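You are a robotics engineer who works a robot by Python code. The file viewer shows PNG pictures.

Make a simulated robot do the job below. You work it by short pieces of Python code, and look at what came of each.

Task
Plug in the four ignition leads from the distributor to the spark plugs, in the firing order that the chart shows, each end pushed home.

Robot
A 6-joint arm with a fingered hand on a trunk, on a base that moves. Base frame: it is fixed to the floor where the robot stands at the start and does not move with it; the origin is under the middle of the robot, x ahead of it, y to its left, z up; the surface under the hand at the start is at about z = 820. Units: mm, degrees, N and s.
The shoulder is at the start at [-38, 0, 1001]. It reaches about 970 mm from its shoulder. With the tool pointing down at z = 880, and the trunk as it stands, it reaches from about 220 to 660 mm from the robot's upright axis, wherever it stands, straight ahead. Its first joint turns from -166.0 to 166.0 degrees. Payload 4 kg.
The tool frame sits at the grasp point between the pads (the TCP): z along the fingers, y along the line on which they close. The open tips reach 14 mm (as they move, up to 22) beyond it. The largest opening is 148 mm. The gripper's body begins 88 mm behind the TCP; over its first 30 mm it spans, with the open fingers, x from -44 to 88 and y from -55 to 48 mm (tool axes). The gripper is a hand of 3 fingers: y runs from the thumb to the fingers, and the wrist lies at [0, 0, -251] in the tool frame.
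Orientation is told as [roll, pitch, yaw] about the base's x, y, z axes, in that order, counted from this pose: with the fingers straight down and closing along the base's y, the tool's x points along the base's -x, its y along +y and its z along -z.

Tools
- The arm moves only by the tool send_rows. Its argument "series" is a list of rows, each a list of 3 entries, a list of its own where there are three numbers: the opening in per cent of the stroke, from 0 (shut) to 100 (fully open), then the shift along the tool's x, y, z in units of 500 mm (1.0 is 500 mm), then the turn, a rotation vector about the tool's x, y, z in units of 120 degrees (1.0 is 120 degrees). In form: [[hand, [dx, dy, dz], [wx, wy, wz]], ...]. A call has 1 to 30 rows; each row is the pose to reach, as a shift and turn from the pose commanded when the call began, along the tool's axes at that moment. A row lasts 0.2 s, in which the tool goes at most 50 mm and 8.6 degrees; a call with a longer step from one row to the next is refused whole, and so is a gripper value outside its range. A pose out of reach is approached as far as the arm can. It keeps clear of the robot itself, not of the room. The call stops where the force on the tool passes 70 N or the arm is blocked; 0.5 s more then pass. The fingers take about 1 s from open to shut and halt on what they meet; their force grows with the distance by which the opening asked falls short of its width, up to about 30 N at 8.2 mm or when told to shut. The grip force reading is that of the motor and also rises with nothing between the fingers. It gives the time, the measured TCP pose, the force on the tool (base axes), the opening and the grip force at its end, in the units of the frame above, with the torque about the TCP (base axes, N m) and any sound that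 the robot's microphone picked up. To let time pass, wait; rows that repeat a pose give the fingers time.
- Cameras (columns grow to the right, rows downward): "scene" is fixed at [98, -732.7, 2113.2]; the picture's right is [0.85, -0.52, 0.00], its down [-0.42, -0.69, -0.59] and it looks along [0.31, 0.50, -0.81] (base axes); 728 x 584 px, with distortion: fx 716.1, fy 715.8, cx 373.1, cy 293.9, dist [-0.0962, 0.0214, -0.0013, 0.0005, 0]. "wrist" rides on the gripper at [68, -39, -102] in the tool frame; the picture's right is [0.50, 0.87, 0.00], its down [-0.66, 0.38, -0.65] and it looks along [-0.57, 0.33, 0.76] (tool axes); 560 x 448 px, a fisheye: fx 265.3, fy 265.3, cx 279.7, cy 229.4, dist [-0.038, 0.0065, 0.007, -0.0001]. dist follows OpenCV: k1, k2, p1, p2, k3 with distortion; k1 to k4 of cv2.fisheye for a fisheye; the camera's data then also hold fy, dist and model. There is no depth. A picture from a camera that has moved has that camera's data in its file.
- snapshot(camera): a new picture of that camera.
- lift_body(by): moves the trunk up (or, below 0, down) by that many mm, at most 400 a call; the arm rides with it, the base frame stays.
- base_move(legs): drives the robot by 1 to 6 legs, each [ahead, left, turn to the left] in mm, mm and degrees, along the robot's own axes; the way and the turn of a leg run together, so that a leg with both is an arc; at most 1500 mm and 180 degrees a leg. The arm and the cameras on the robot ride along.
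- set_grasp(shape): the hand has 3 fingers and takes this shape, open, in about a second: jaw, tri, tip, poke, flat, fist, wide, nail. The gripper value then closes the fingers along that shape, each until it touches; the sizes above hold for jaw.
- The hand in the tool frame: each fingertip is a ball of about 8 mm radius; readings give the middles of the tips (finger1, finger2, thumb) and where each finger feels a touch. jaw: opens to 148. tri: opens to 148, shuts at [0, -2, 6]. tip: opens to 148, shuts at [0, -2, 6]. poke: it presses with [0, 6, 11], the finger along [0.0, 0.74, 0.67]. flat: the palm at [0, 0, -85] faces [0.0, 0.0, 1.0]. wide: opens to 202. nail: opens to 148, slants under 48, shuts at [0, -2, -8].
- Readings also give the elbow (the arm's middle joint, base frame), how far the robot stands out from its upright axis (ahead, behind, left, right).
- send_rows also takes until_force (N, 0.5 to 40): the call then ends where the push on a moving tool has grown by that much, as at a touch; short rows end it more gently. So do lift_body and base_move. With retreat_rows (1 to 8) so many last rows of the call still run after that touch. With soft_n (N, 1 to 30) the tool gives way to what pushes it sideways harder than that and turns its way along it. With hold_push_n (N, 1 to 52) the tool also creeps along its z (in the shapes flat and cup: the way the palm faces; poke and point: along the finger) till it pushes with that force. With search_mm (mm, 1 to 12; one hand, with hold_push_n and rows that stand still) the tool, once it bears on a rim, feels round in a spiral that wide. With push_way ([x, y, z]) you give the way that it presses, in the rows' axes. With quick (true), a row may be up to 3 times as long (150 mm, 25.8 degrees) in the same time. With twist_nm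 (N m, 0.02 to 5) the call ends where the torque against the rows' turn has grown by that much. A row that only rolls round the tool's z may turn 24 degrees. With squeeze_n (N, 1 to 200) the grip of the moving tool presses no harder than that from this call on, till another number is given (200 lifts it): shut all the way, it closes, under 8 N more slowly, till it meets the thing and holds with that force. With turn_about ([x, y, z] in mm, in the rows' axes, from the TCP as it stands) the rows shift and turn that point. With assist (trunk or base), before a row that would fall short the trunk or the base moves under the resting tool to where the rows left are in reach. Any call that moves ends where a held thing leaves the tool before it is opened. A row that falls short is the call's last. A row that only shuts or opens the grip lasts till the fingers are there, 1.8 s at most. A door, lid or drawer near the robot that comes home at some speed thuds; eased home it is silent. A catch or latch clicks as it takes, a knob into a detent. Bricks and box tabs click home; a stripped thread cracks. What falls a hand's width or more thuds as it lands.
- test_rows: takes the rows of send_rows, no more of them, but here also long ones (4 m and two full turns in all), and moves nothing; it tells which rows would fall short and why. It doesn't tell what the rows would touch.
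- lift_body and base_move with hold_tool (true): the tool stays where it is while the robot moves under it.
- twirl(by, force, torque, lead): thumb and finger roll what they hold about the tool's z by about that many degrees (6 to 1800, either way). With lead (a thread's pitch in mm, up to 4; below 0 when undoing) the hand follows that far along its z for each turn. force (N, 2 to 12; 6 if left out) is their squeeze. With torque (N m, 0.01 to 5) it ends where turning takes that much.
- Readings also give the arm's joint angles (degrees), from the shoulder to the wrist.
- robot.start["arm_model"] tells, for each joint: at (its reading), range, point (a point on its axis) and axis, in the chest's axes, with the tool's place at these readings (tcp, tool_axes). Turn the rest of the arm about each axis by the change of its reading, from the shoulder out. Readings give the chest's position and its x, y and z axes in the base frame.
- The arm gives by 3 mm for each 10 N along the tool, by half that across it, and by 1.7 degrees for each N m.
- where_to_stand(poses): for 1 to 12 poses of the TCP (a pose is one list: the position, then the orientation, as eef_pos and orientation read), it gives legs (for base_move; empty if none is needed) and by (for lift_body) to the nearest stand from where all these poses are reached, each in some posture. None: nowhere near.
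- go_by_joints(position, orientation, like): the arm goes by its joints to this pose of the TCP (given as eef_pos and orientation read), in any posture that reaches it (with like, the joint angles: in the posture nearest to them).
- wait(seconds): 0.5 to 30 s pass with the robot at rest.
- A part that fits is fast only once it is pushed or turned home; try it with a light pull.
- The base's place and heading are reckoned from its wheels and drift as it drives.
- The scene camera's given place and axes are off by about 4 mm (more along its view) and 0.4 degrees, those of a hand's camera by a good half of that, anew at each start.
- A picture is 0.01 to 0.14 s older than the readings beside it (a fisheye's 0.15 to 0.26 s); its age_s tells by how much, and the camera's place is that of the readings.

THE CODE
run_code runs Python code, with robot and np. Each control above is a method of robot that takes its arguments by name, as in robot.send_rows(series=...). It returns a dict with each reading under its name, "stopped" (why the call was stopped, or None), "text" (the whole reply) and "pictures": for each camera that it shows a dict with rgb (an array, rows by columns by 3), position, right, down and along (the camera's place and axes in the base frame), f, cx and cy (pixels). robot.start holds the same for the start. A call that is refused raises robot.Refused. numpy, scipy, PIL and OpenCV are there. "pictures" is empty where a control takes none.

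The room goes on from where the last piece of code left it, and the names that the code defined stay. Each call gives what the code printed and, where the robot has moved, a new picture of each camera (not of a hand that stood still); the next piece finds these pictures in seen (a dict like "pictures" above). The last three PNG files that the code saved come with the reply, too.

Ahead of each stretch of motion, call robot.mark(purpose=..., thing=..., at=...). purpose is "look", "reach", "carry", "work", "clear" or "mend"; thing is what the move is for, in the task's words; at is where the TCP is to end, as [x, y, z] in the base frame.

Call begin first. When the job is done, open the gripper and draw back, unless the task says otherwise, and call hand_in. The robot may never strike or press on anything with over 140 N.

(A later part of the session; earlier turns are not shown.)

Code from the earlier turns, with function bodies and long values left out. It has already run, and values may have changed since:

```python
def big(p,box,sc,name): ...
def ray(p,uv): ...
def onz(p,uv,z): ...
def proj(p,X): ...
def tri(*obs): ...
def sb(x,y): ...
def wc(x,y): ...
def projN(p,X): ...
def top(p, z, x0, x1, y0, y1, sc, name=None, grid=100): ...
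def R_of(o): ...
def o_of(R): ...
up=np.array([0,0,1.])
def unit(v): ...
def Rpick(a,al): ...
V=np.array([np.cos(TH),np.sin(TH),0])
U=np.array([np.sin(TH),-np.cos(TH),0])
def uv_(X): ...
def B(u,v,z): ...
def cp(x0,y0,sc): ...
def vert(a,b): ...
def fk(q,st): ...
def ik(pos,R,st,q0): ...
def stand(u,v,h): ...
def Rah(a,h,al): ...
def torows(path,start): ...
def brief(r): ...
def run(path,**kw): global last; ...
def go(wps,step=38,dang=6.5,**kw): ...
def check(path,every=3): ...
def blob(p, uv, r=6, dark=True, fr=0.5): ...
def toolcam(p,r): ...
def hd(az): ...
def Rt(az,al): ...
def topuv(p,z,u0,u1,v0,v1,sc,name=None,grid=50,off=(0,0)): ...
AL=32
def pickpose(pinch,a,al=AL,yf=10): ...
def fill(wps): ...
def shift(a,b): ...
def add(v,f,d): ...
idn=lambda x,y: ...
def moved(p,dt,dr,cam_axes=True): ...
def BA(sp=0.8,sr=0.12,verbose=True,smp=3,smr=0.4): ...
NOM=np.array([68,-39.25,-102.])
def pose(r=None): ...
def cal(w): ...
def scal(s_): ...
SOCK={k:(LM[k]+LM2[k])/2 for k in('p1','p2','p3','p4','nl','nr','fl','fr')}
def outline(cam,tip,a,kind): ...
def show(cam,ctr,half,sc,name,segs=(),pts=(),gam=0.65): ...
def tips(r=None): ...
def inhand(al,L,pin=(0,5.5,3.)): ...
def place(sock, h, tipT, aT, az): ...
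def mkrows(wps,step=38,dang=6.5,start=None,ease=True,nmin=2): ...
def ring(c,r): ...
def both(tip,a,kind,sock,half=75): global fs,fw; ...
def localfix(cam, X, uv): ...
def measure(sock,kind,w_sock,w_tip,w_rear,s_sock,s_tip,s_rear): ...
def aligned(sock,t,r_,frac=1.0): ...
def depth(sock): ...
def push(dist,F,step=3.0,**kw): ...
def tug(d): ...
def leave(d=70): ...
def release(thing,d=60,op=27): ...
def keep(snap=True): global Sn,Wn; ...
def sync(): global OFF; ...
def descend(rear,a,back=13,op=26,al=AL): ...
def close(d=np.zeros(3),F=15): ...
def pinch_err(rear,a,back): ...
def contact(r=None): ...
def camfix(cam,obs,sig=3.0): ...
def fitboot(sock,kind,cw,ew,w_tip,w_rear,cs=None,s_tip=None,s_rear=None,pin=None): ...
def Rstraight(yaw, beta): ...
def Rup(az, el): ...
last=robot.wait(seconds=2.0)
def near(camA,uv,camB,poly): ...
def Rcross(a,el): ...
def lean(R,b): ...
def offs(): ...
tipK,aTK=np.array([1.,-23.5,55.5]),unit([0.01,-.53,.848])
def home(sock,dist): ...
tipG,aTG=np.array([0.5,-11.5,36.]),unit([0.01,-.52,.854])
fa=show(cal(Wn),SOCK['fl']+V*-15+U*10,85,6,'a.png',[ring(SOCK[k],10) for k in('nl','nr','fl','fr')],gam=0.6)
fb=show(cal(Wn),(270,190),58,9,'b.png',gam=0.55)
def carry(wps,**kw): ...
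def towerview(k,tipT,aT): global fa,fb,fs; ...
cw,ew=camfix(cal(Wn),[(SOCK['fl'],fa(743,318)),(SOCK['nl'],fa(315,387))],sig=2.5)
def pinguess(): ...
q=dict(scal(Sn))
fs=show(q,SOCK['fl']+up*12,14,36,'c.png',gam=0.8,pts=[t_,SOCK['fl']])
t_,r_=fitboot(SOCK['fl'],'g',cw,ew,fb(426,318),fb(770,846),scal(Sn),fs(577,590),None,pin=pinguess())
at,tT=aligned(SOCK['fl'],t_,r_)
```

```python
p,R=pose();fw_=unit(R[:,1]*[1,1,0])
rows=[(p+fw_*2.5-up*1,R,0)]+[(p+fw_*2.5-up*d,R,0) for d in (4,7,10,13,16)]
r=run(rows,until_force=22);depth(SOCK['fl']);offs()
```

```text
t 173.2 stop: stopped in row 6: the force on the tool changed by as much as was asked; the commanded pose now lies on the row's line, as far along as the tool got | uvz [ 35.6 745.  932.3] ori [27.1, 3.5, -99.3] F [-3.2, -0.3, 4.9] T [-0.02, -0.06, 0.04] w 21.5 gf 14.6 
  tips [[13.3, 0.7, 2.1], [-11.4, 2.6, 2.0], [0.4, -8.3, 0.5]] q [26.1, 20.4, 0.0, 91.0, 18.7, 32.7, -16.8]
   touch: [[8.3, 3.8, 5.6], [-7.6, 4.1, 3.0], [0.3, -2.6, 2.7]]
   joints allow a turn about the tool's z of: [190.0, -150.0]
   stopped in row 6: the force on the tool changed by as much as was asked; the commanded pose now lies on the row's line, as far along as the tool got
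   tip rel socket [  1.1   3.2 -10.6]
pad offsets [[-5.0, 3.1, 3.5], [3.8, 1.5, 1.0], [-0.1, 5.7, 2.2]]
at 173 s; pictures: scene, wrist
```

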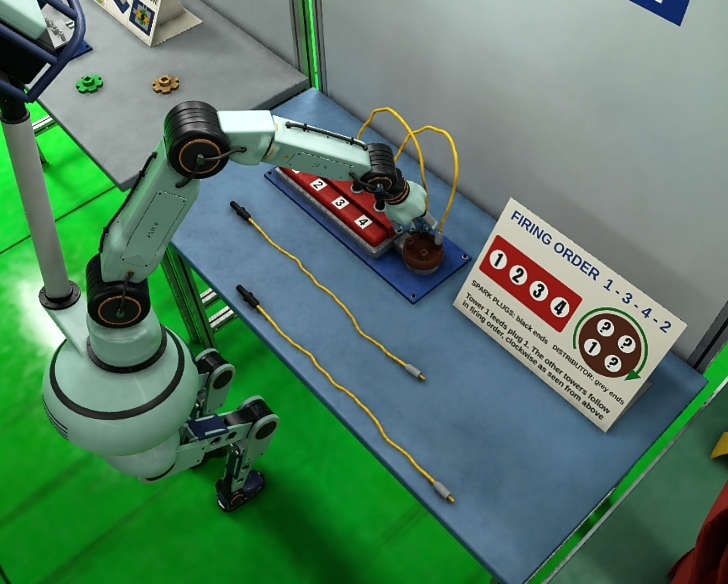

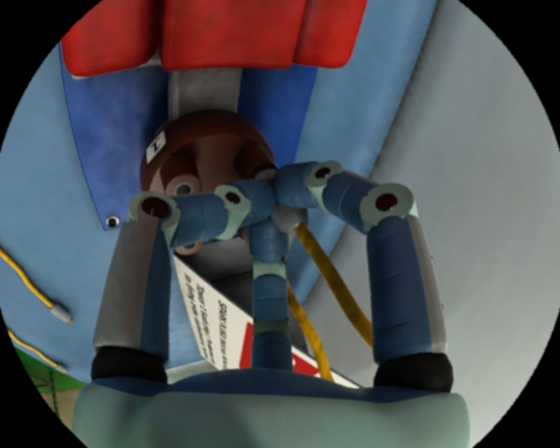

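```python
keep();sync()
fb=show(cal(Wn),(255,195),70,7,'b.png',[ring(SOCK['fl'],10),ring(SOCK['nl'],10)],gam=0.5)
q=dict(scal(Sn));q['rgb']=np.clip((Sn['rgb'].astype(float)-10)*1.6,0,255).astype(np.uint8)
fs=show(q,SOCK['fl']+up*25+U*10,32,16,'c.png',outline(q,SOCK['fl']-up*15,-up,'g')[2:]+outline(q,SOCK['fr']-up*15,-up,'g')[2:],gam=0.8)
```

```text
cam in tool [  66.   -39.7 -103.2] # 35
at 173 s; pictures: b.png, c.png
```

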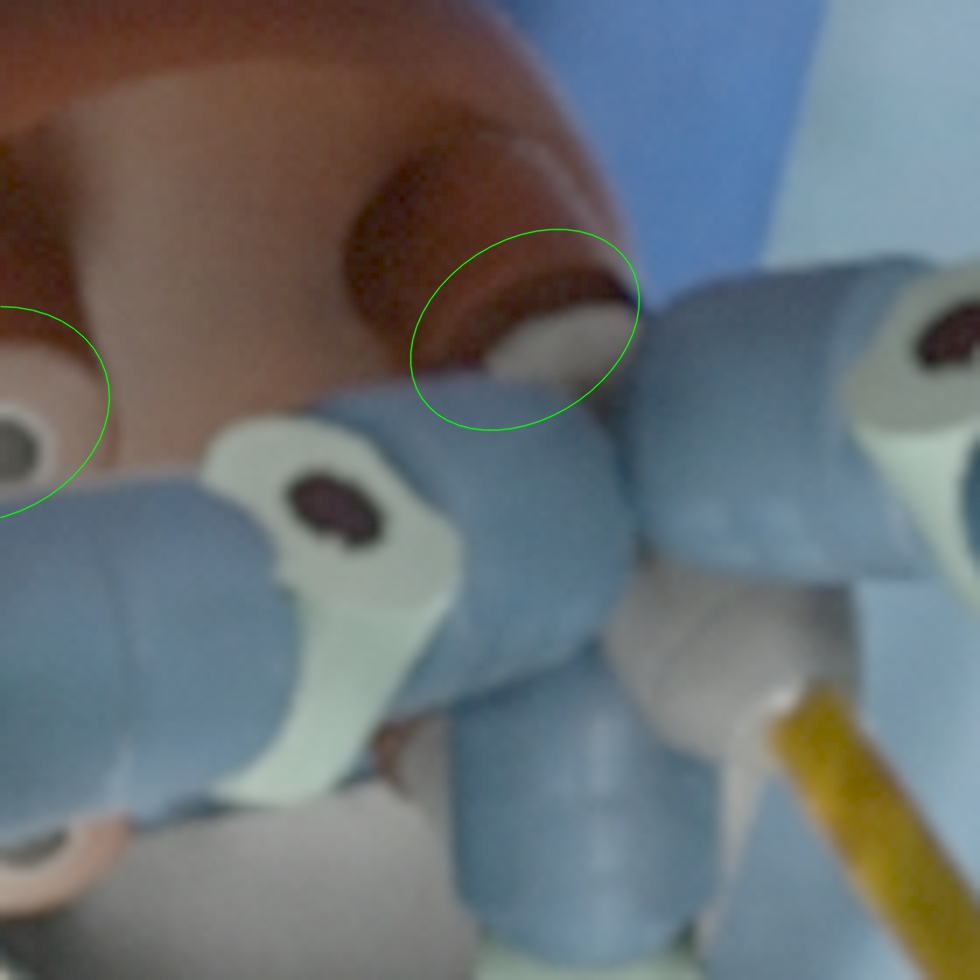

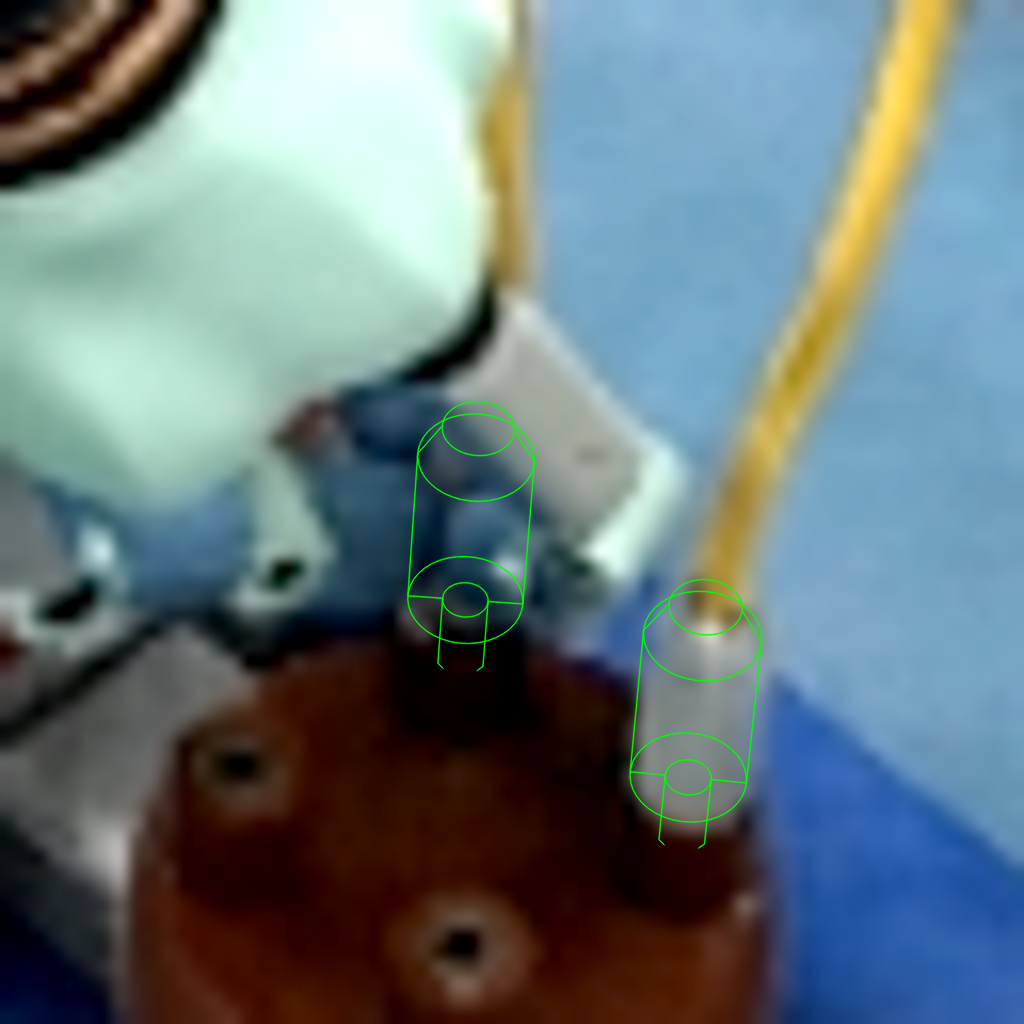

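```python
p,R=pose();d=np.array([-1.8,-0.2,0])
r=run([(p+d,R,0)]+[(p+d-up*k,R,0) for k in (3,6,9,12)],until_force=20);depth(SOCK['fl']);offs()
```

```text
t 174.5 stop: None | uvz [ 36.7 741.1 927.2] ori [27.4, 3.3, -99.3] F [-1.5, 1.2, 16.3] T [0.04, -0.1, 0.05] w 22.3 gf 14.9 
  tips [[13.6, 2.2, 2.3], [-11.3, 3.9, 1.6], [-0.5, -6.9, -0.2]] q [26.0, 20.6, 0.0, 91.9, 19.0, 31.4, -17.2]
   touch: [[8.5, 3.4, 6.5], [-5.9, 5.0, 3.4], [-0.1, -1.9, 2.4]]
   joints allow a turn about the tool's z of: [190.0, -150.0]
   heard: snap
   tip rel socket [  2.4  -0.5 -15.6]
pad offsets [[-5.1, 1.2, 4.2], [5.4, 1.1, 1.8], [0.4, 5.0, 2.6]]
at 175 s; pictures: scene, wrist
```

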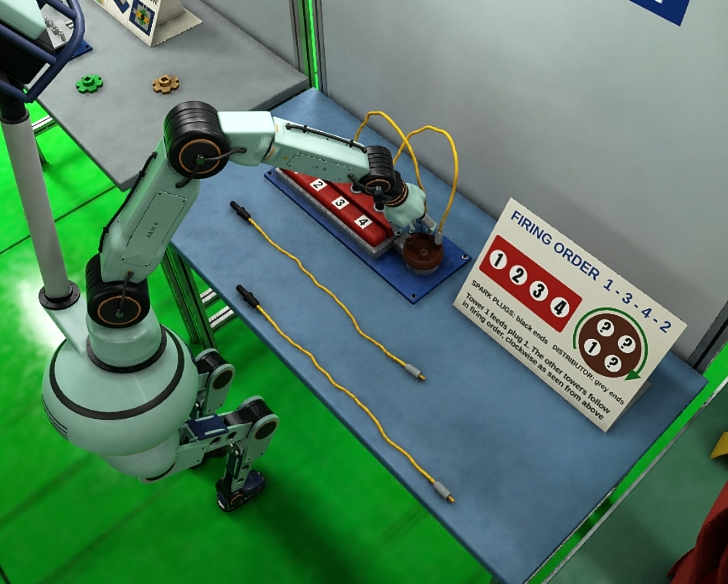

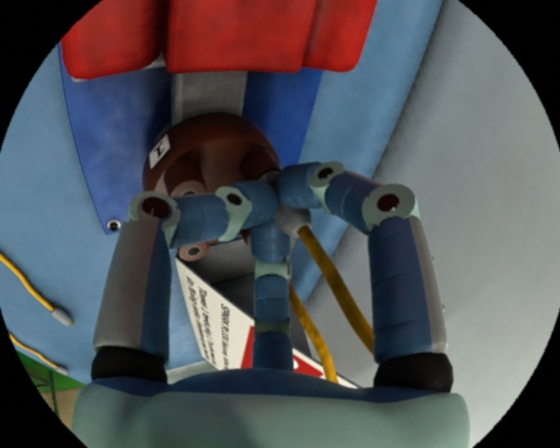

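```python
import inspect
robot.mark(purpose="work",thing="grey end in the far left tower",at=(pose()[0]+up*13).tolist())
tug(13);depth(SOCK['fl'])
```

```text
t 175.9 stop: None | uvz [ 36.8 742.1 929.6] ori [26.6, 3.3, -99.3] F [-2.8, 1.3, -0.4] T [-0.01, 0.02, 0.01] w 22.1 gf 15.2 
  tips [[13.3, 1.2, 2.1], [-12.3, 3.3, 2.6], [-0.3, -9.2, 0.5]] q [26.0, 20.5, 0.0, 91.1, 18.1, 33.0, -16.4]
   touch: [[7.5, 3.7, 6.0], [-5.6, 3.4, 3.0], [0.5, -3.3, 3.0]]
   joints allow a turn about the tool's z of: [190.0, -150.0]
   tip rel socket [  2.3  -0.  -13.3]
at 176 s; pictures: scene, wrist
```

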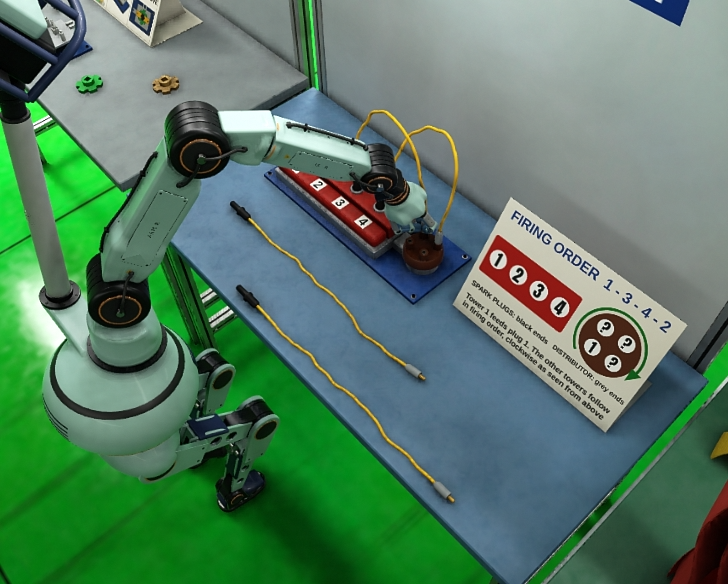

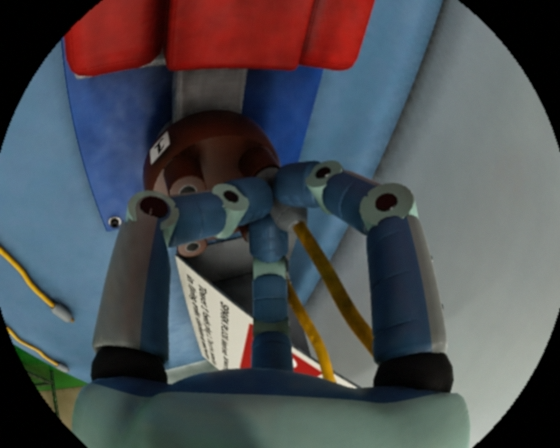

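```python
tug(3.5);depth(SOCK['fl'])
```

```text
t 177.0 stop: None | uvz [ 38.5 742.7 932.5] ori [26.6, 3.3, -99.3] F [-0.9, -0.1, -4.4] T [-0.01, 0.02, 0.01] w 20.4 gf 15.0 
  tips [[13.4, 0.4, 2.9], [-11.6, 2.7, 3.3], [-0.4, -8.7, 0.6]] q [26.1, 20.4, 0.0, 90.8, 18.0, 33.3, -16.3]
   touch: [[9.0, 2.0, 7.0], [-6.1, 3.0, 4.0], [-0.2, -3.2, 4.4]]
   joints allow a turn about the tool's z of: [190.0, -150.0]
   tip rel socket [  3.9   0.6 -10.4]
at 177 s; pictures: scene, wrist
```

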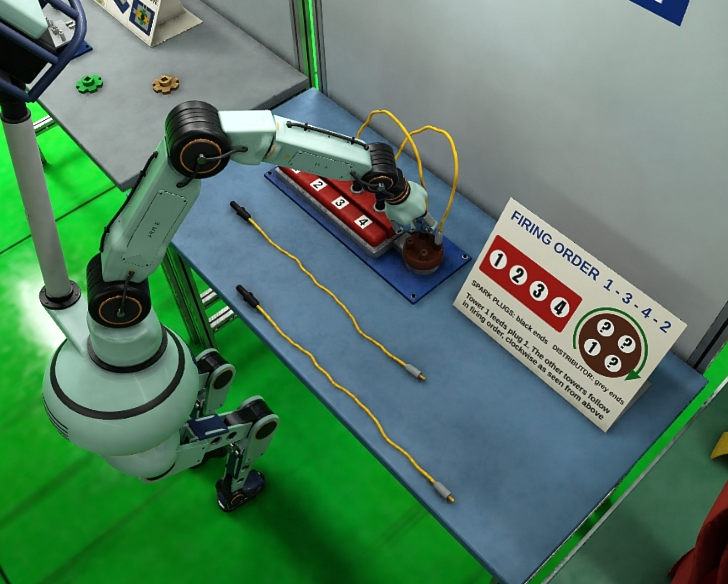

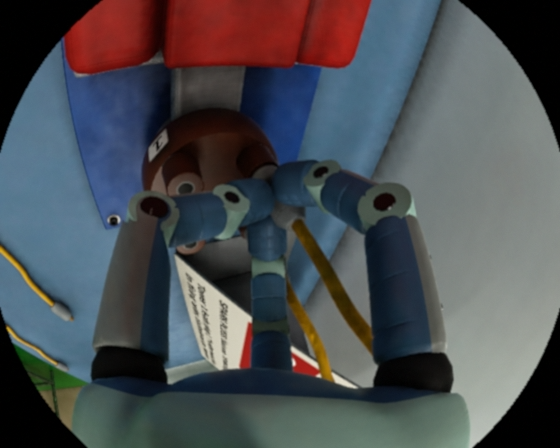

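```python
release("grey end in the far left tower",d=55,op=24)
keep();sync()
topuv(scal(Sn),830,-440,-240,440,600,5,'a.png',grid=20)
big(Sn,(340,100,480,290),5,'b.png')
print(tipK,aTK,tipG,aTG,AL)
```

```text
t 179.3 stop: None | uvz [ 31.4 718.  993.4] ori [26.7, 3.3, -99.3] F [-1.0, -1.1, 0.7] T [0.0, 0.04, -0.03] w 35.7 gf 0.0 
  tips [[22.6, 12.5, 6.1], [-22.0, 12.8, 6.2], [0.0, -25.3, 6.1]] q [27.2, 13.3, 0.0, 91.5, 16.5, 39.6, -14.8]
   joints allow a turn about the tool's z of: [180.0, -150.0]
cam in tool [  71.3  -38.3 -101.5] # 36
[  1.  -23.5  55.5] [ 0.  -0.5  0.8] [  0.5 -11.5  36. ] [ 0.  -0.5  0.9] 32
at 179 s; pictures: scene, wrist, a.png, b.png
```

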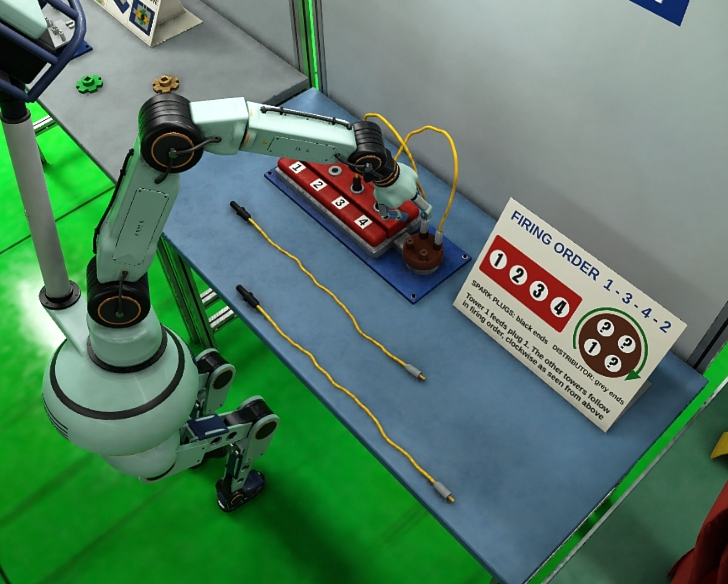

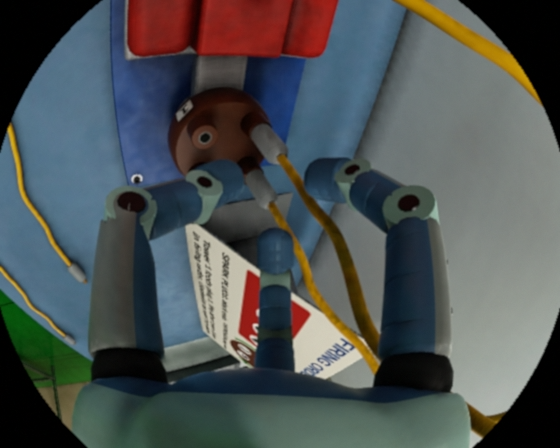

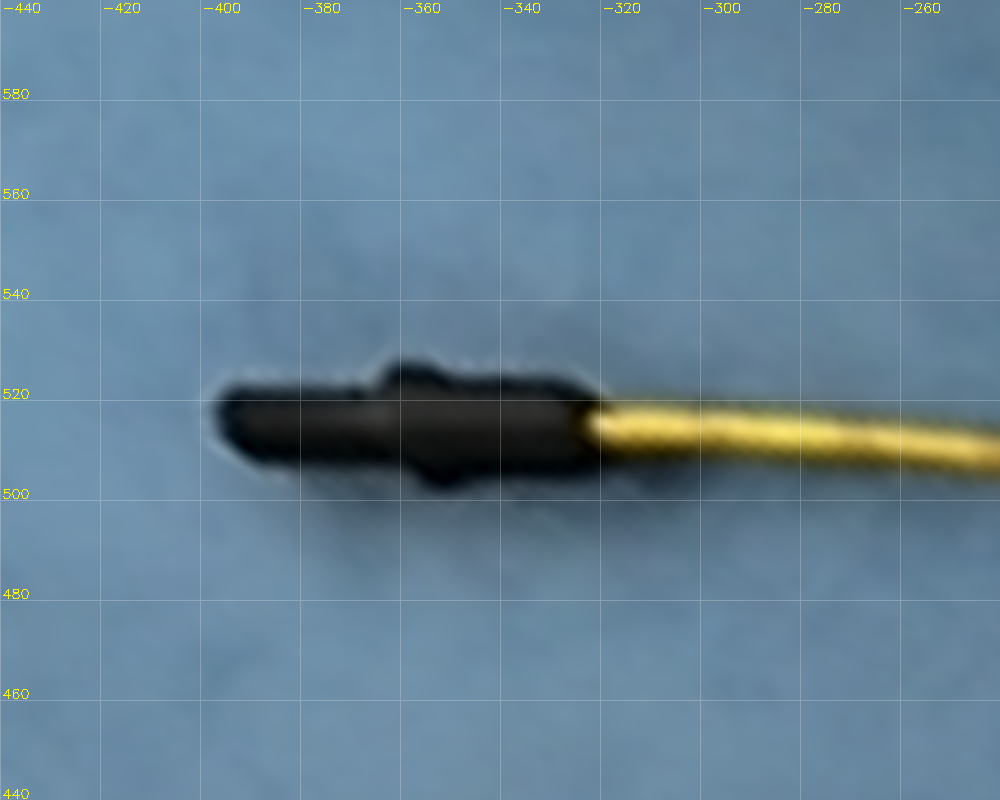

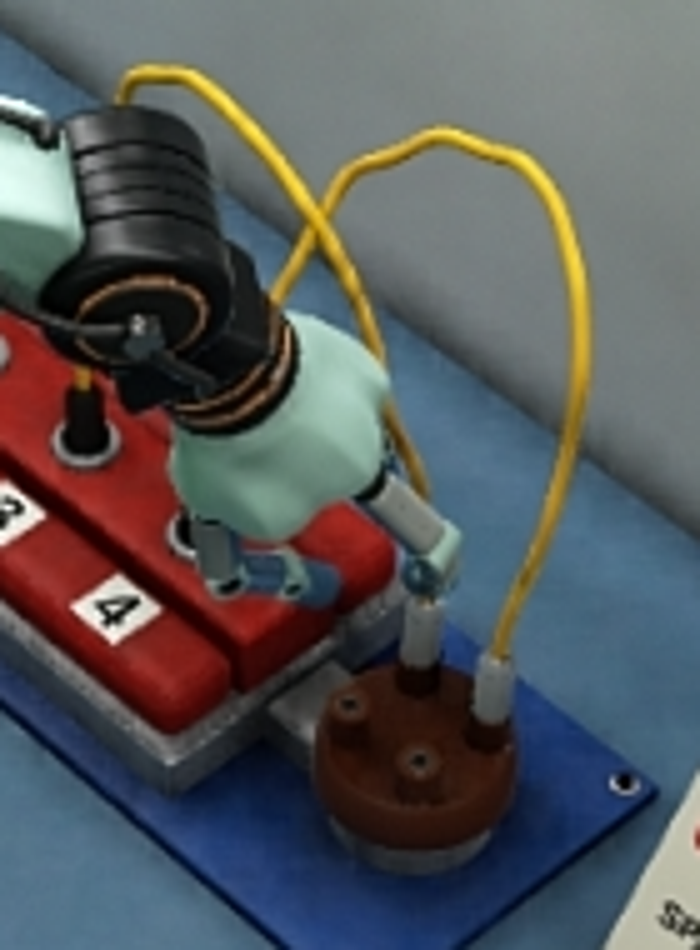

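```python
rear=B(-322.5,515,830);a=-U
pK,RK=pickpose(rear+a*12,a,yf=13)
path=mkrows(fill([(B(10,650,1005),None,26),(B(-130,560,975),None,27),(pK+up*45-a*8,RK,26)]),step=40,dang=7.5)
print(len(path));check(path,2)
for p_,R_,h in path[::2]:
    print(uv_(p_),'cam',uv_(p_+R_@NOM),'z',uv_(R_[:,2]).round(2))
```

```text
16
0 [ 25.1 702.9 997.5] [ 28.   12.    0.   92.2  16.9  43.  -13. ] 0.0 wrist [   4.5  600.9 1225.9]
2 [   7.2  643.4 1004.9] [31.3  8.5  0.  94.5 19.3 55.6 -6.8] 0.0 wrist [  16.8  573.  1245.6]
4 [-38.  600.9 997.1] [31.1  6.2  0.  98.7 22.  63.9  1.9] 0.0 wrist [   6.9  558.8 1240.5]
6 [-103.   570.5  982.2] [ 28.    4.5   0.  104.6  26.4  68.6  11.7] 0.0 wrist [ -19.7  551.5 1218.2]
8 [-161.1  548.4  965.3] [ 25.5   4.8   0.  110.2  33.1  71.4  19.4] 0.0 wrist [ -38.9  545.8 1184.5]
10 [-219.1  530.7  942.8] [ 22.7   6.5   0.  116.7  41.9  71.8  24.6] 0.0 wrist [ -60.   536.6 1136.9]
12 [-278.8  518.9  915. ] [ 18.9  10.4   0.  123.4  53.2  70.5  26.6] 0.0 wrist [ -87.4  524.9 1077.3]
14 [-324.6  515.1  891.2] [ 15.1  15.3   0.  127.7  63.7  69.5  25.6] 0.0 wrist [-113.2  515.7 1026.5]
15 [-328.3  515.   889.2] [ 14.7  15.8   0.  128.   64.7  69.5  25.5] 0.0 wrist [-115.4  515.  1022.2]
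[ 25.1 702.9 997.5] cam [ -60.9  654.7 1080.3] z [ 0.1  0.4 -0.9]
[   7.2  643.4 1004.9] cam [ -67.2  618.  1106.7] z [-0.   0.3 -1. ]
[-38.  600.9 997.1] cam [ -95.1  598.5 1112.5] z [-0.2  0.2 -1. ]
[-103.   570.5  982.2] cam [-137.9  590.  1104.6] z [-0.3  0.1 -0.9]
[-161.1  548.4  965.3] cam [-170.5  587.  1087.7] z [-0.5  0.  -0.9]
[-219.1  530.7  942.8] cam [-201.2  584.4 1058.4] z [-0.6 -0.  -0.8]
[-278.8  518.9  915. ] cam [-233.8  582.8 1017.3] z [-0.8 -0.  -0.7]
[-324.6  515.1  891.2] cam [-260.4  582.9  979.8] z [-0.8 -0.  -0.5]
at 179 s; pictures: none, as the robot has not moved
```

```python
robot.mark(purpose="reach",thing="black end of the third lead",at=(pK-up*5).tolist())
run(path);keep();sync()
topuv(cal(Wn),830.5,-410,-290,475,555,8,'a.png',grid=10)
```

```text
t 183.0 stop: None | uvz [-329.8  516.   890.3] ori [-58.1, -0.1, -169.1] F [0.6, 0.6, -0.3] T [0.0, 0.0, 0.05] w 39.9 gf 0.0 
  tips [[23.7, 14.3, 6.2], [-23.7, 14.1, 5.4], [-0.3, -28.2, 5.9]] q [15.0, 15.8, 0.0, 128.0, 64.6, 69.6, 25.5]
   joints allow a turn about the tool's z of: [140.0, -190.0]
cam in tool [  66.4  -37.2 -104. ] # 37
at 183 s; pictures: scene, wrist, a.png
```

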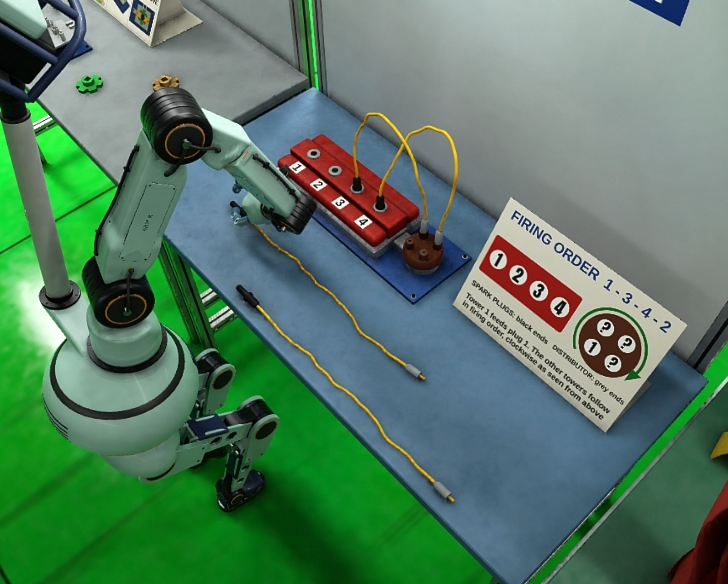

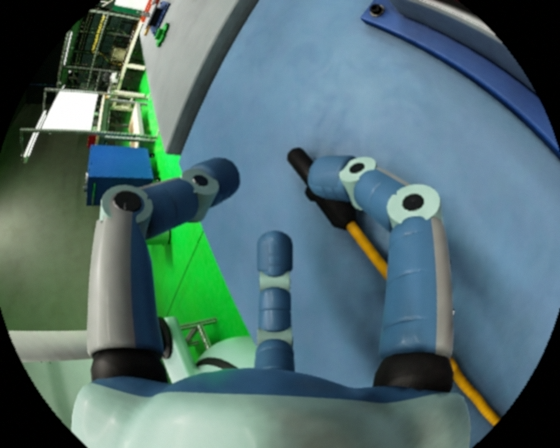

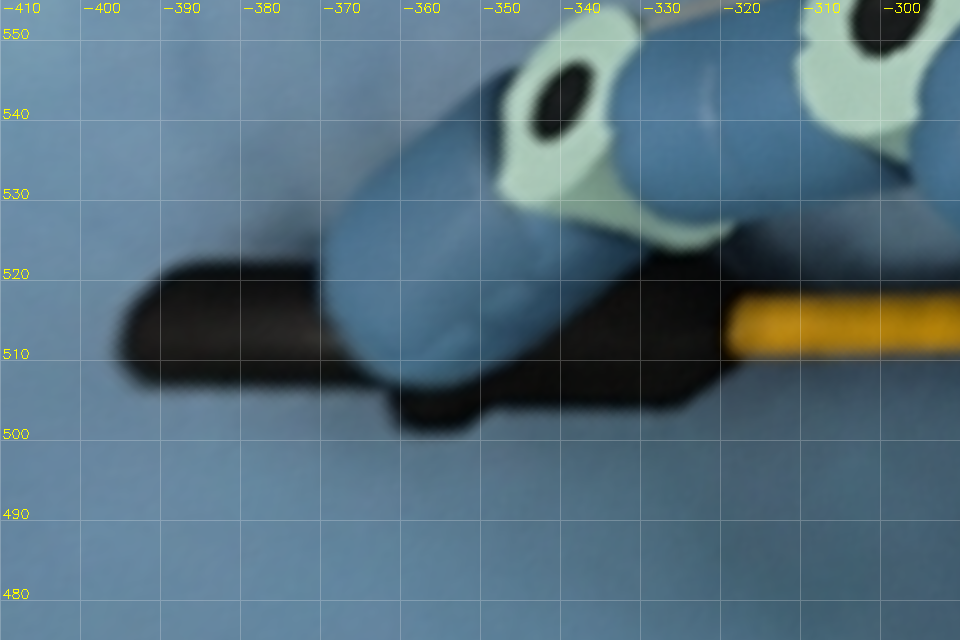

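```python
rear=B(-318,514.3,830.5);a=unit(-U+V*0.003)
descend(rear,a,back=12);keep();sync()
e=pinch_err(rear,a,12.5)
show(cal(Wn),rear+a*25,80,6,'c.png',outline(cal(Wn),rear+71.5*a,a,'k'),tips())
```

```text
t 185.7 stop: stopped in row 7: the force on the tool changed by as much as was asked; the commanded pose now lies on the row's line, as far along as the tool got | uvz [-331.   513.7  842.3] ori [-57.9, 0.3, -169.1] F [0.4, 0.6, -0.3] T [0.0, 0.0, -0.01] w 39.6 gf 0.1 
  tips [[24.1, 13.4, 6.6], [-23.3, 13.0, 5.8], [-0.3, -28.2, 5.9]] q [13.9, 22.3, 0.0, 128.4, 68.1, 65.9, 18.5]
   touch: [-, [-26.0, 19.8, 10.2], -]
   joints allow a turn about the tool's z of: [150.0, -190.0]
   stopped in row 7: the force on the tool changed by as much as was asked; the commanded pose now lies on the row's line, as far along as the tool got
cam in tool [  68.1  -41.  -101.9] # 38
pinch error [-0.2  0.1  0. ]
at 186 s; pictures: scene, wrist, c.png
```

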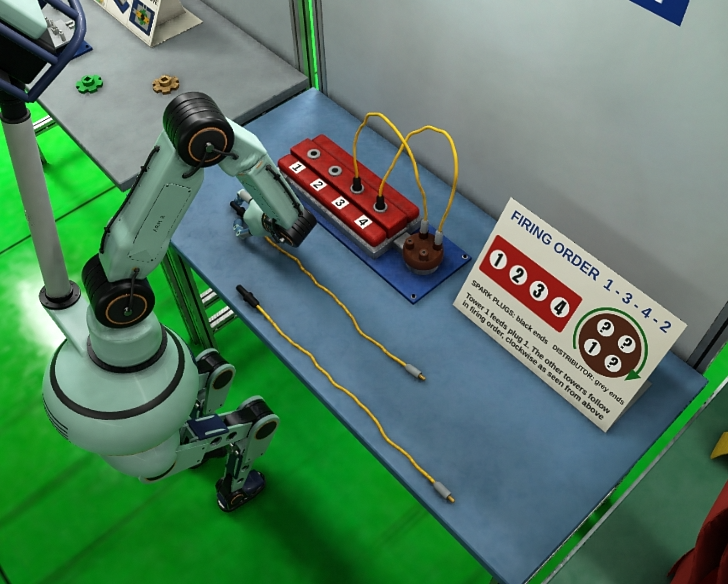

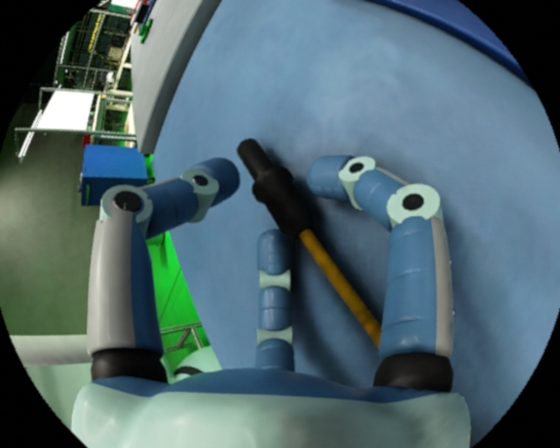

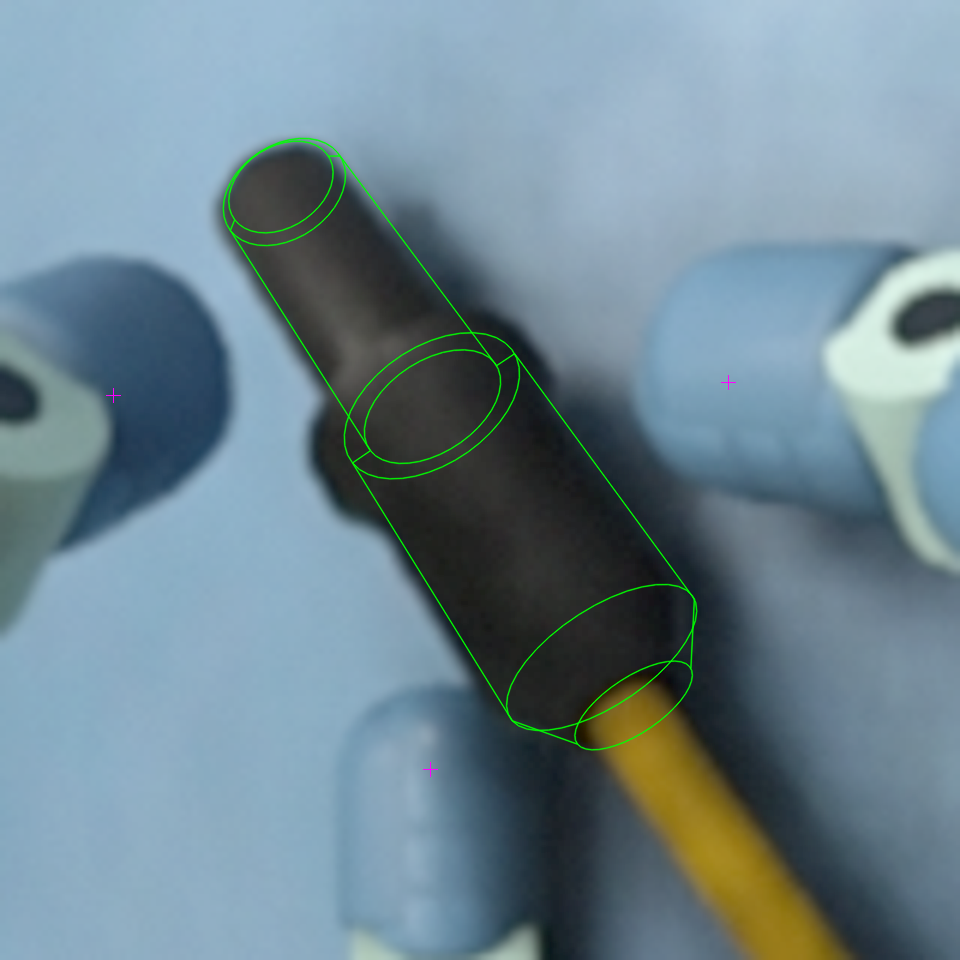

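```python
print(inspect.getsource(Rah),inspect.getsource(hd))
for az in (70,50,30):
    ph,Rh=place(SOCK['p2'],20,tipK,aTK,az)
    print(az,'tcp',uv_(ph),'z',uv_(Rh[:,2]*100),'y',uv_(Rh[:,1]*100),'x',uv_(Rh[:,0]*100),'cam',uv_(ph+Rh@NOM),'palm',uv_(ph-Rh[:,2]*100),'wrist',uv_(ph-251*Rh[:,2]),ik(ph,Rh,last,np.array([20,15,0,100,20,50,10.])))
```

```text
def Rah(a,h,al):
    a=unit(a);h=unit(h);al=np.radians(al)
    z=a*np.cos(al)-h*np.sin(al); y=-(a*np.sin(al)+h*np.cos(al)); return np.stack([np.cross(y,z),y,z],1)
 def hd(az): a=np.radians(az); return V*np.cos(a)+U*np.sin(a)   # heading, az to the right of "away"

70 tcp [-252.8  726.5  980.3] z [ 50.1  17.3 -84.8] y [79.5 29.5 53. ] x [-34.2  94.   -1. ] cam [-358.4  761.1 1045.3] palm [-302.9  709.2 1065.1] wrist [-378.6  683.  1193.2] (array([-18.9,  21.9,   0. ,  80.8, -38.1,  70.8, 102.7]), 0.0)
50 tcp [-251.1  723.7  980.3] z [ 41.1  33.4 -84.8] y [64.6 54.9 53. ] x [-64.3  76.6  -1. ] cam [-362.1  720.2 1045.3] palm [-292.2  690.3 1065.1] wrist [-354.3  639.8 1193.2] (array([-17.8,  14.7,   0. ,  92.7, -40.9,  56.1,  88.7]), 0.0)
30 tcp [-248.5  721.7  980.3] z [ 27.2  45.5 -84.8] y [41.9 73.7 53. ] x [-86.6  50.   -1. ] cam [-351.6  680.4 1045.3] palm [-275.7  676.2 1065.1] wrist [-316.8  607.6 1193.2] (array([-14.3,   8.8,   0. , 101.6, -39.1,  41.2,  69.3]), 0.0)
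at 186 s; pictures: none, as the robot has not moved
```

```python
ph,Rh=place(SOCK['p2'],20,tipK,aTK,65)
p,R=pose()
path=mkrows(fill([(p+up*40,R,0),(B(-300,630,985),None,0),(ph,Rh,0)]),step=36,dang=7.6);print(len(path));check(path,2)
for p_,R_,h in path[::2]: print('tip',uv_(p_+R_@tipK),'axis',uv_(R_@aTK*100),'cam',uv_(p_+R_@NOM))
close(np.clip(e,-3,3));offs()
```

```text
16
0 [-332.1  513.8  862.7] [ 13.9  19.4   0.  128.7  67.1  67.1  21.1] 0.0 wrist [-119.4  512.7  996. ]
2 [-330.6  519.7  910.9] [ 10.8   8.3   0.  126.7  58.4  63.6  34.4] 0.0 wrist [-141.5  520.7 1076. ]
4 [-323.7  546.2  946.8] [  4.7   2.3   0.  118.8  42.9  59.5  51.6] 0.0 wrist [-179.2  546.8 1152. ]
6 [-313.4  584.4  972.7] [ -1.7   2.2   0.  108.4  24.9  58.9  67.5] 0.0 wrist [-221.4  580.1 1206.2]
8 [-302.1  623.3  984.7] [-8.   5.4  0.  99.2  6.8 60.3 79.8] 0.0 wrist [-267.5  610.2 1232.9]
10 [-288.9  658.   984.9] [-13.3   9.9   0.   92.9 -10.5  62.2  89.2] 0.0 wrist [-312.9  632.4 1233.4]
12 [-270.   694.6  983.5] [-17.   15.2   0.   87.6 -26.6  65.   95.6] 0.0 wrist [-350.2  653.9 1217.8]
14 [-253.8  723.4  980.6] [-18.7  19.7   0.   84.3 -38.1  67.   99.2] 0.0 wrist [-372.4  670.1 1195.4]
15 [-252.5  725.7  980.3] [-18.8  20.    0.   84.1 -39.   67.2  99.5] 0.0 wrist [-374.   671.4 1193.2]
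tip [-391.6  514.9  853.1] axis [-100.     1.2   -0.2] cam [-266.4  581.2  950.5]
tip [-387.8  519.3  892.1] axis [-98.7  -2.1 -15.9] cam [-282.  586. 1010.]
tip [-374.8  544.2  914.9] axis [-91.9  -5.8 -39. ] cam [-303.8  609.  1057.4]
tip [-355.4  581.7  929.6] axis [-79.7  -7.9 -59.9] cam [-323.8  641.7 1087.5]
tip [-332.5  621.1  932.7] axis [-62.8  -8.3 -77.4] cam [-342.6  673.5 1096.1]
tip [-306.1  657.3  927.1] axis [-42.2  -6.8 -90.4] cam [-357.3  699.7 1085.6]
tip [-273.1  696.4  923.3] axis [-19.3  -3.7 -98.1] cam [-362.5  727.4 1066.7]
tip [-246.2  727.6  921. ] axis [  -1.4   -0.3 -100. ] cam [-361.   749.2 1047.1]
t 187.4 stop: None | uvz [-331.4  514.9  841.8] ori [-57.9, 0.3, -169.1] F [0.0, 1.0, -0.1] T [0.02, -0.01, -0.02] w 18.6 gf 15.0 
  tips [[14.9, 7.7, 5.3], [-14.5, 7.2, 4.9], [0.3, -14.5, 4.6]] q [13.7, 22.9, 0.0, 128.3, 68.4, 65.7, 18.1]
   touch: [[9.7, 4.9, 5.0], [-10.9, 5.3, 4.9], [-0.2, -9.7, 8.3]]
   joints allow a turn about the tool's z of: [150.0, -190.0]
pad offsets [[-5.2, -2.8, -0.3], [3.6, -1.9, 0.0], [-0.5, 4.8, 3.7]]
at 187 s; pictures: scene, wrist
```

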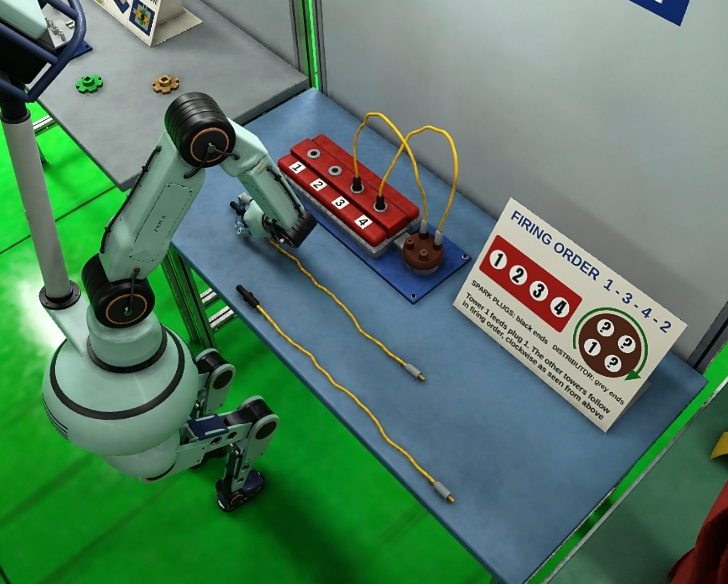

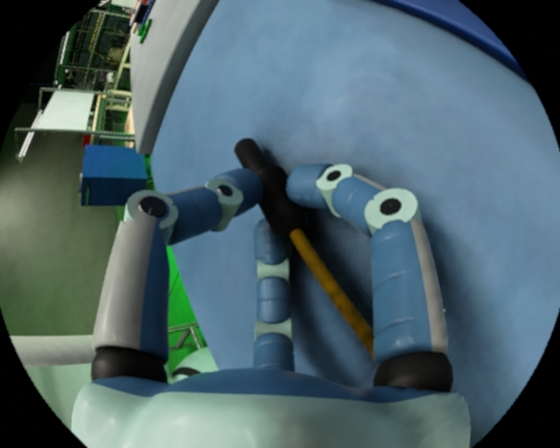

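```python
robot.mark(purpose="carry",thing="black end of the third lead to spark plug 2",at=ph.tolist())
p,R=pose()
carry([(p+up*40,R,0),(B(-300,630,985),None,0),(ph,Rh,0)],step=36,dang=7.6)
keep();sync();offs();p,R=pose()
both(p+R@tipK,R@aTK,'k',SOCK['p2'])
```

```text
t 190.9 stop: None | uvz [-252.8  724.2  979.6] ori [32.0, -0.8, -144.0] F [0.3, -0.5, -0.6] T [0.06, 0.0, 0.0] w 18.9 gf 14.7 
  tips [[13.6, 7.1, 4.7], [-15.2, 7.9, 5.4], [-0.4, -13.5, 4.0]] q [-18.8, 20.1, 0.0, 84.2, -39.1, 67.3, 99.6]
   touch: [[10.0, 5.4, 4.7], [-10.8, 5.8, 5.1], [-1.5, -8.8, 7.3]]
   joints allow a turn about the tool's z of: [70.0, -270.0]
cam in tool [  69.3  -40.3 -101.7] # 39
pad offsets [[-3.6, -1.7, 0.0], [4.4, -2.1, -0.3], [-1.1, 4.7, 3.3]]
at 191 s; pictures: scene, wrist, a.png, b.png
```

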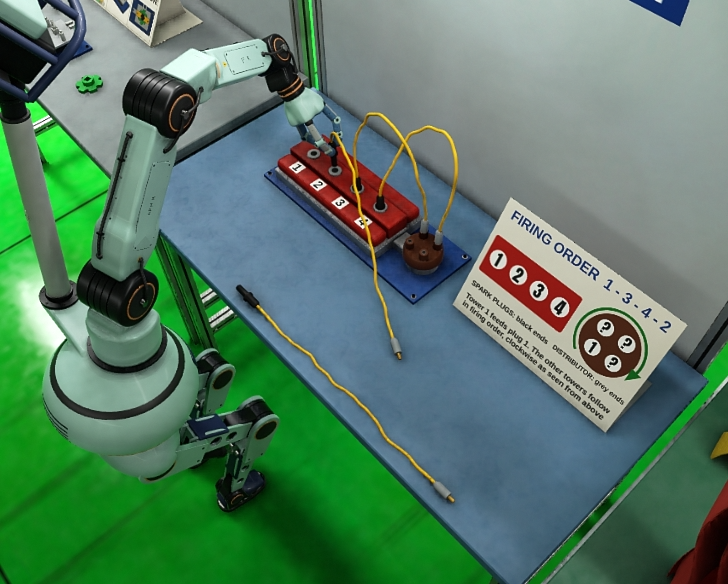

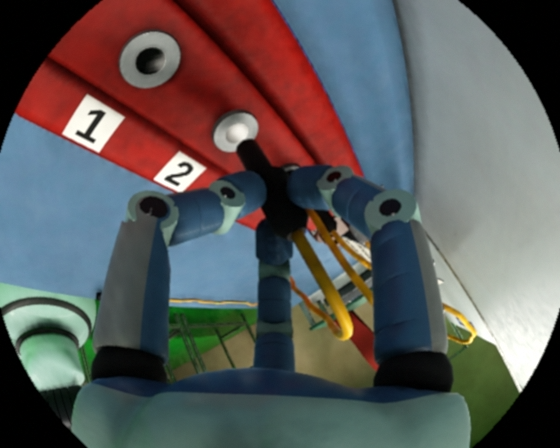

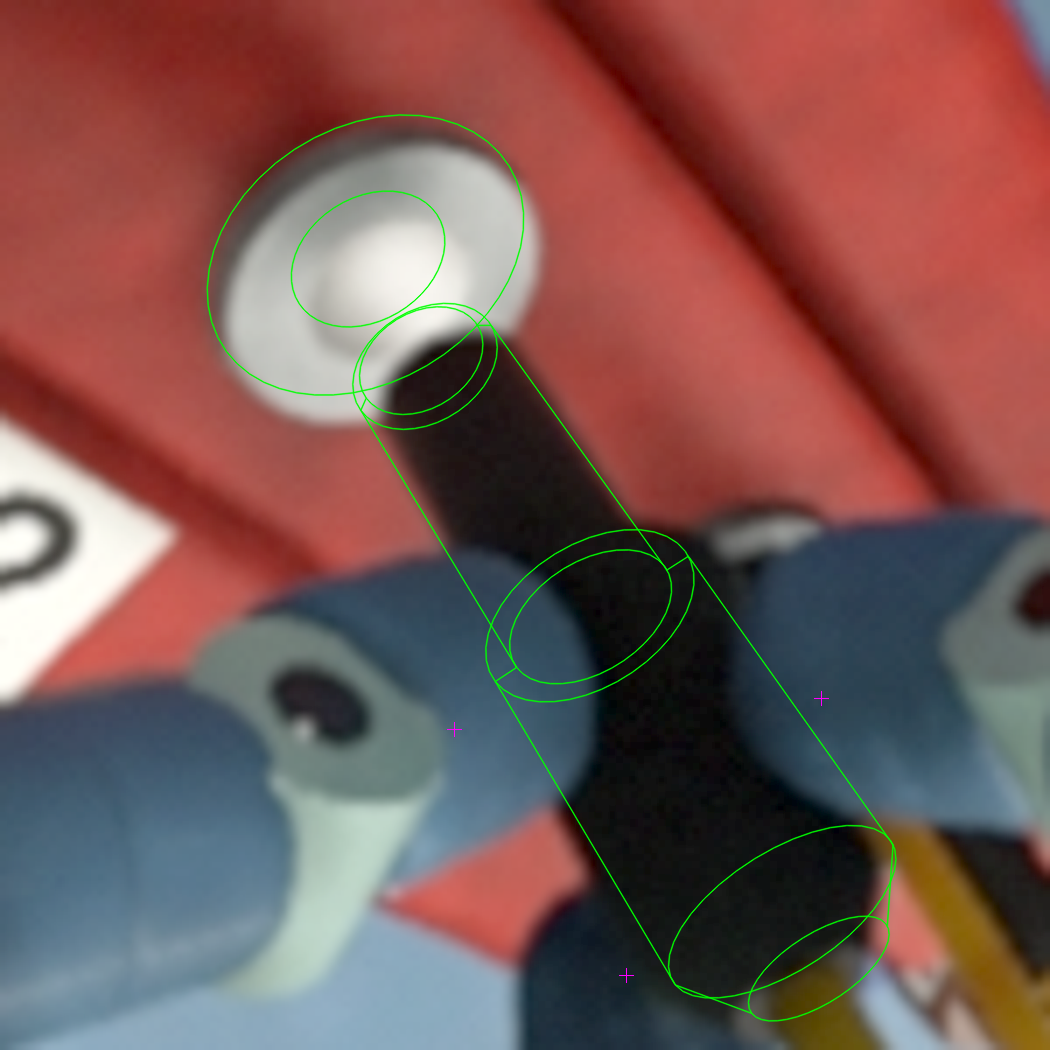

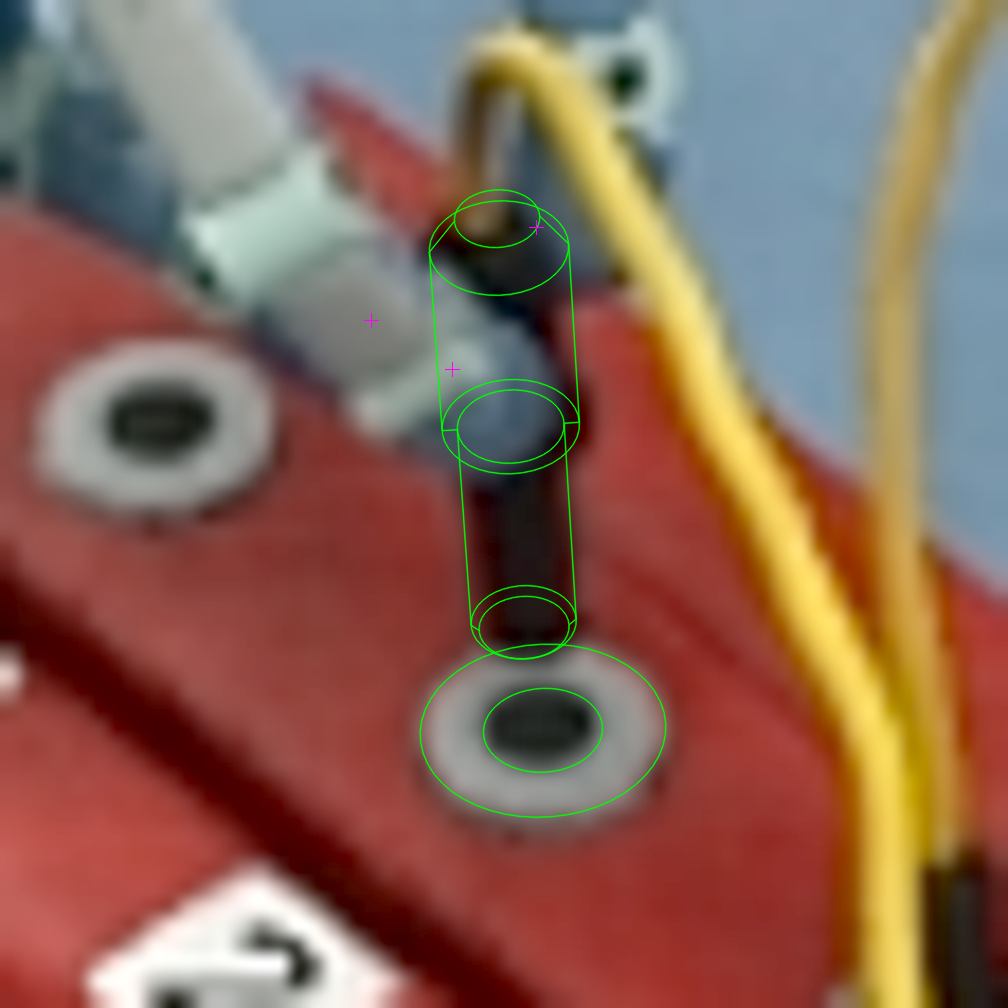

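```python
sock=SOCK['p2']
t_,r_,cw,cs=measure(sock,'k',(384,286),(446,380),(810,985),(540,737),(521,628),(483,220))
```

```text
cam shifts [-2.3  0.6 -2. ] [-0.3  0.7  0.7]
tip-sock [-2.1  0.1 18.7] [0.3, 0.3] rear-sock [-4.3 -0.6 89.4] [0.4, 0.4] len 70.7 lean deg [1.8 0.6]
tip in tool [  0.6 -21.   54.5] rear in tool [-0.1 14.6 -6.7]
at 191 s; pictures: none, as the robot has not moved
```

```python
at,tT=aligned(sock,t_,r_)
robot.mark(purpose="work",thing="black end into spark plug 2",at=at(-27)[0].tolist())
run([at(h) for h in (14,9,5,2,-2,-6,-10,-14,-18,-22)],until_force=5);depth(sock)
```

```text
t 193.5 stop: stopped in row 6: the force on the tool changed by as much as was asked; the commanded pose now lies on the row's line, as far along as the tool got | uvz [-249.9  728.   961.6] ori [30.4, -0.4, -144.1] F [-0.9, 0.8, 0.2] T [0.04, -0.01, 0.0] w 18.4 gf 15.5 
  tips [[13.8, 9.7, 5.1], [-14.8, 9.3, 5.2], [0.3, -11.3, 4.0]] q [-17.5, 20.7, 0.0, 85.4, -37.8, 64.5, 99.2]
   touch: [[9.3, 7.3, 4.8], [-11.1, 7.1, 5.0], [-0.6, -8.5, 7.4]]
   joints allow a turn about the tool's z of: [70.0, -270.0]
   stopped in row 6: the force on the tool changed by as much as was asked; the commanded pose now lies on the row's line, as far along as the tool got
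   tip rel socket [0.3 2.7 1.2]
at 194 s; pictures: scene, wrist
```

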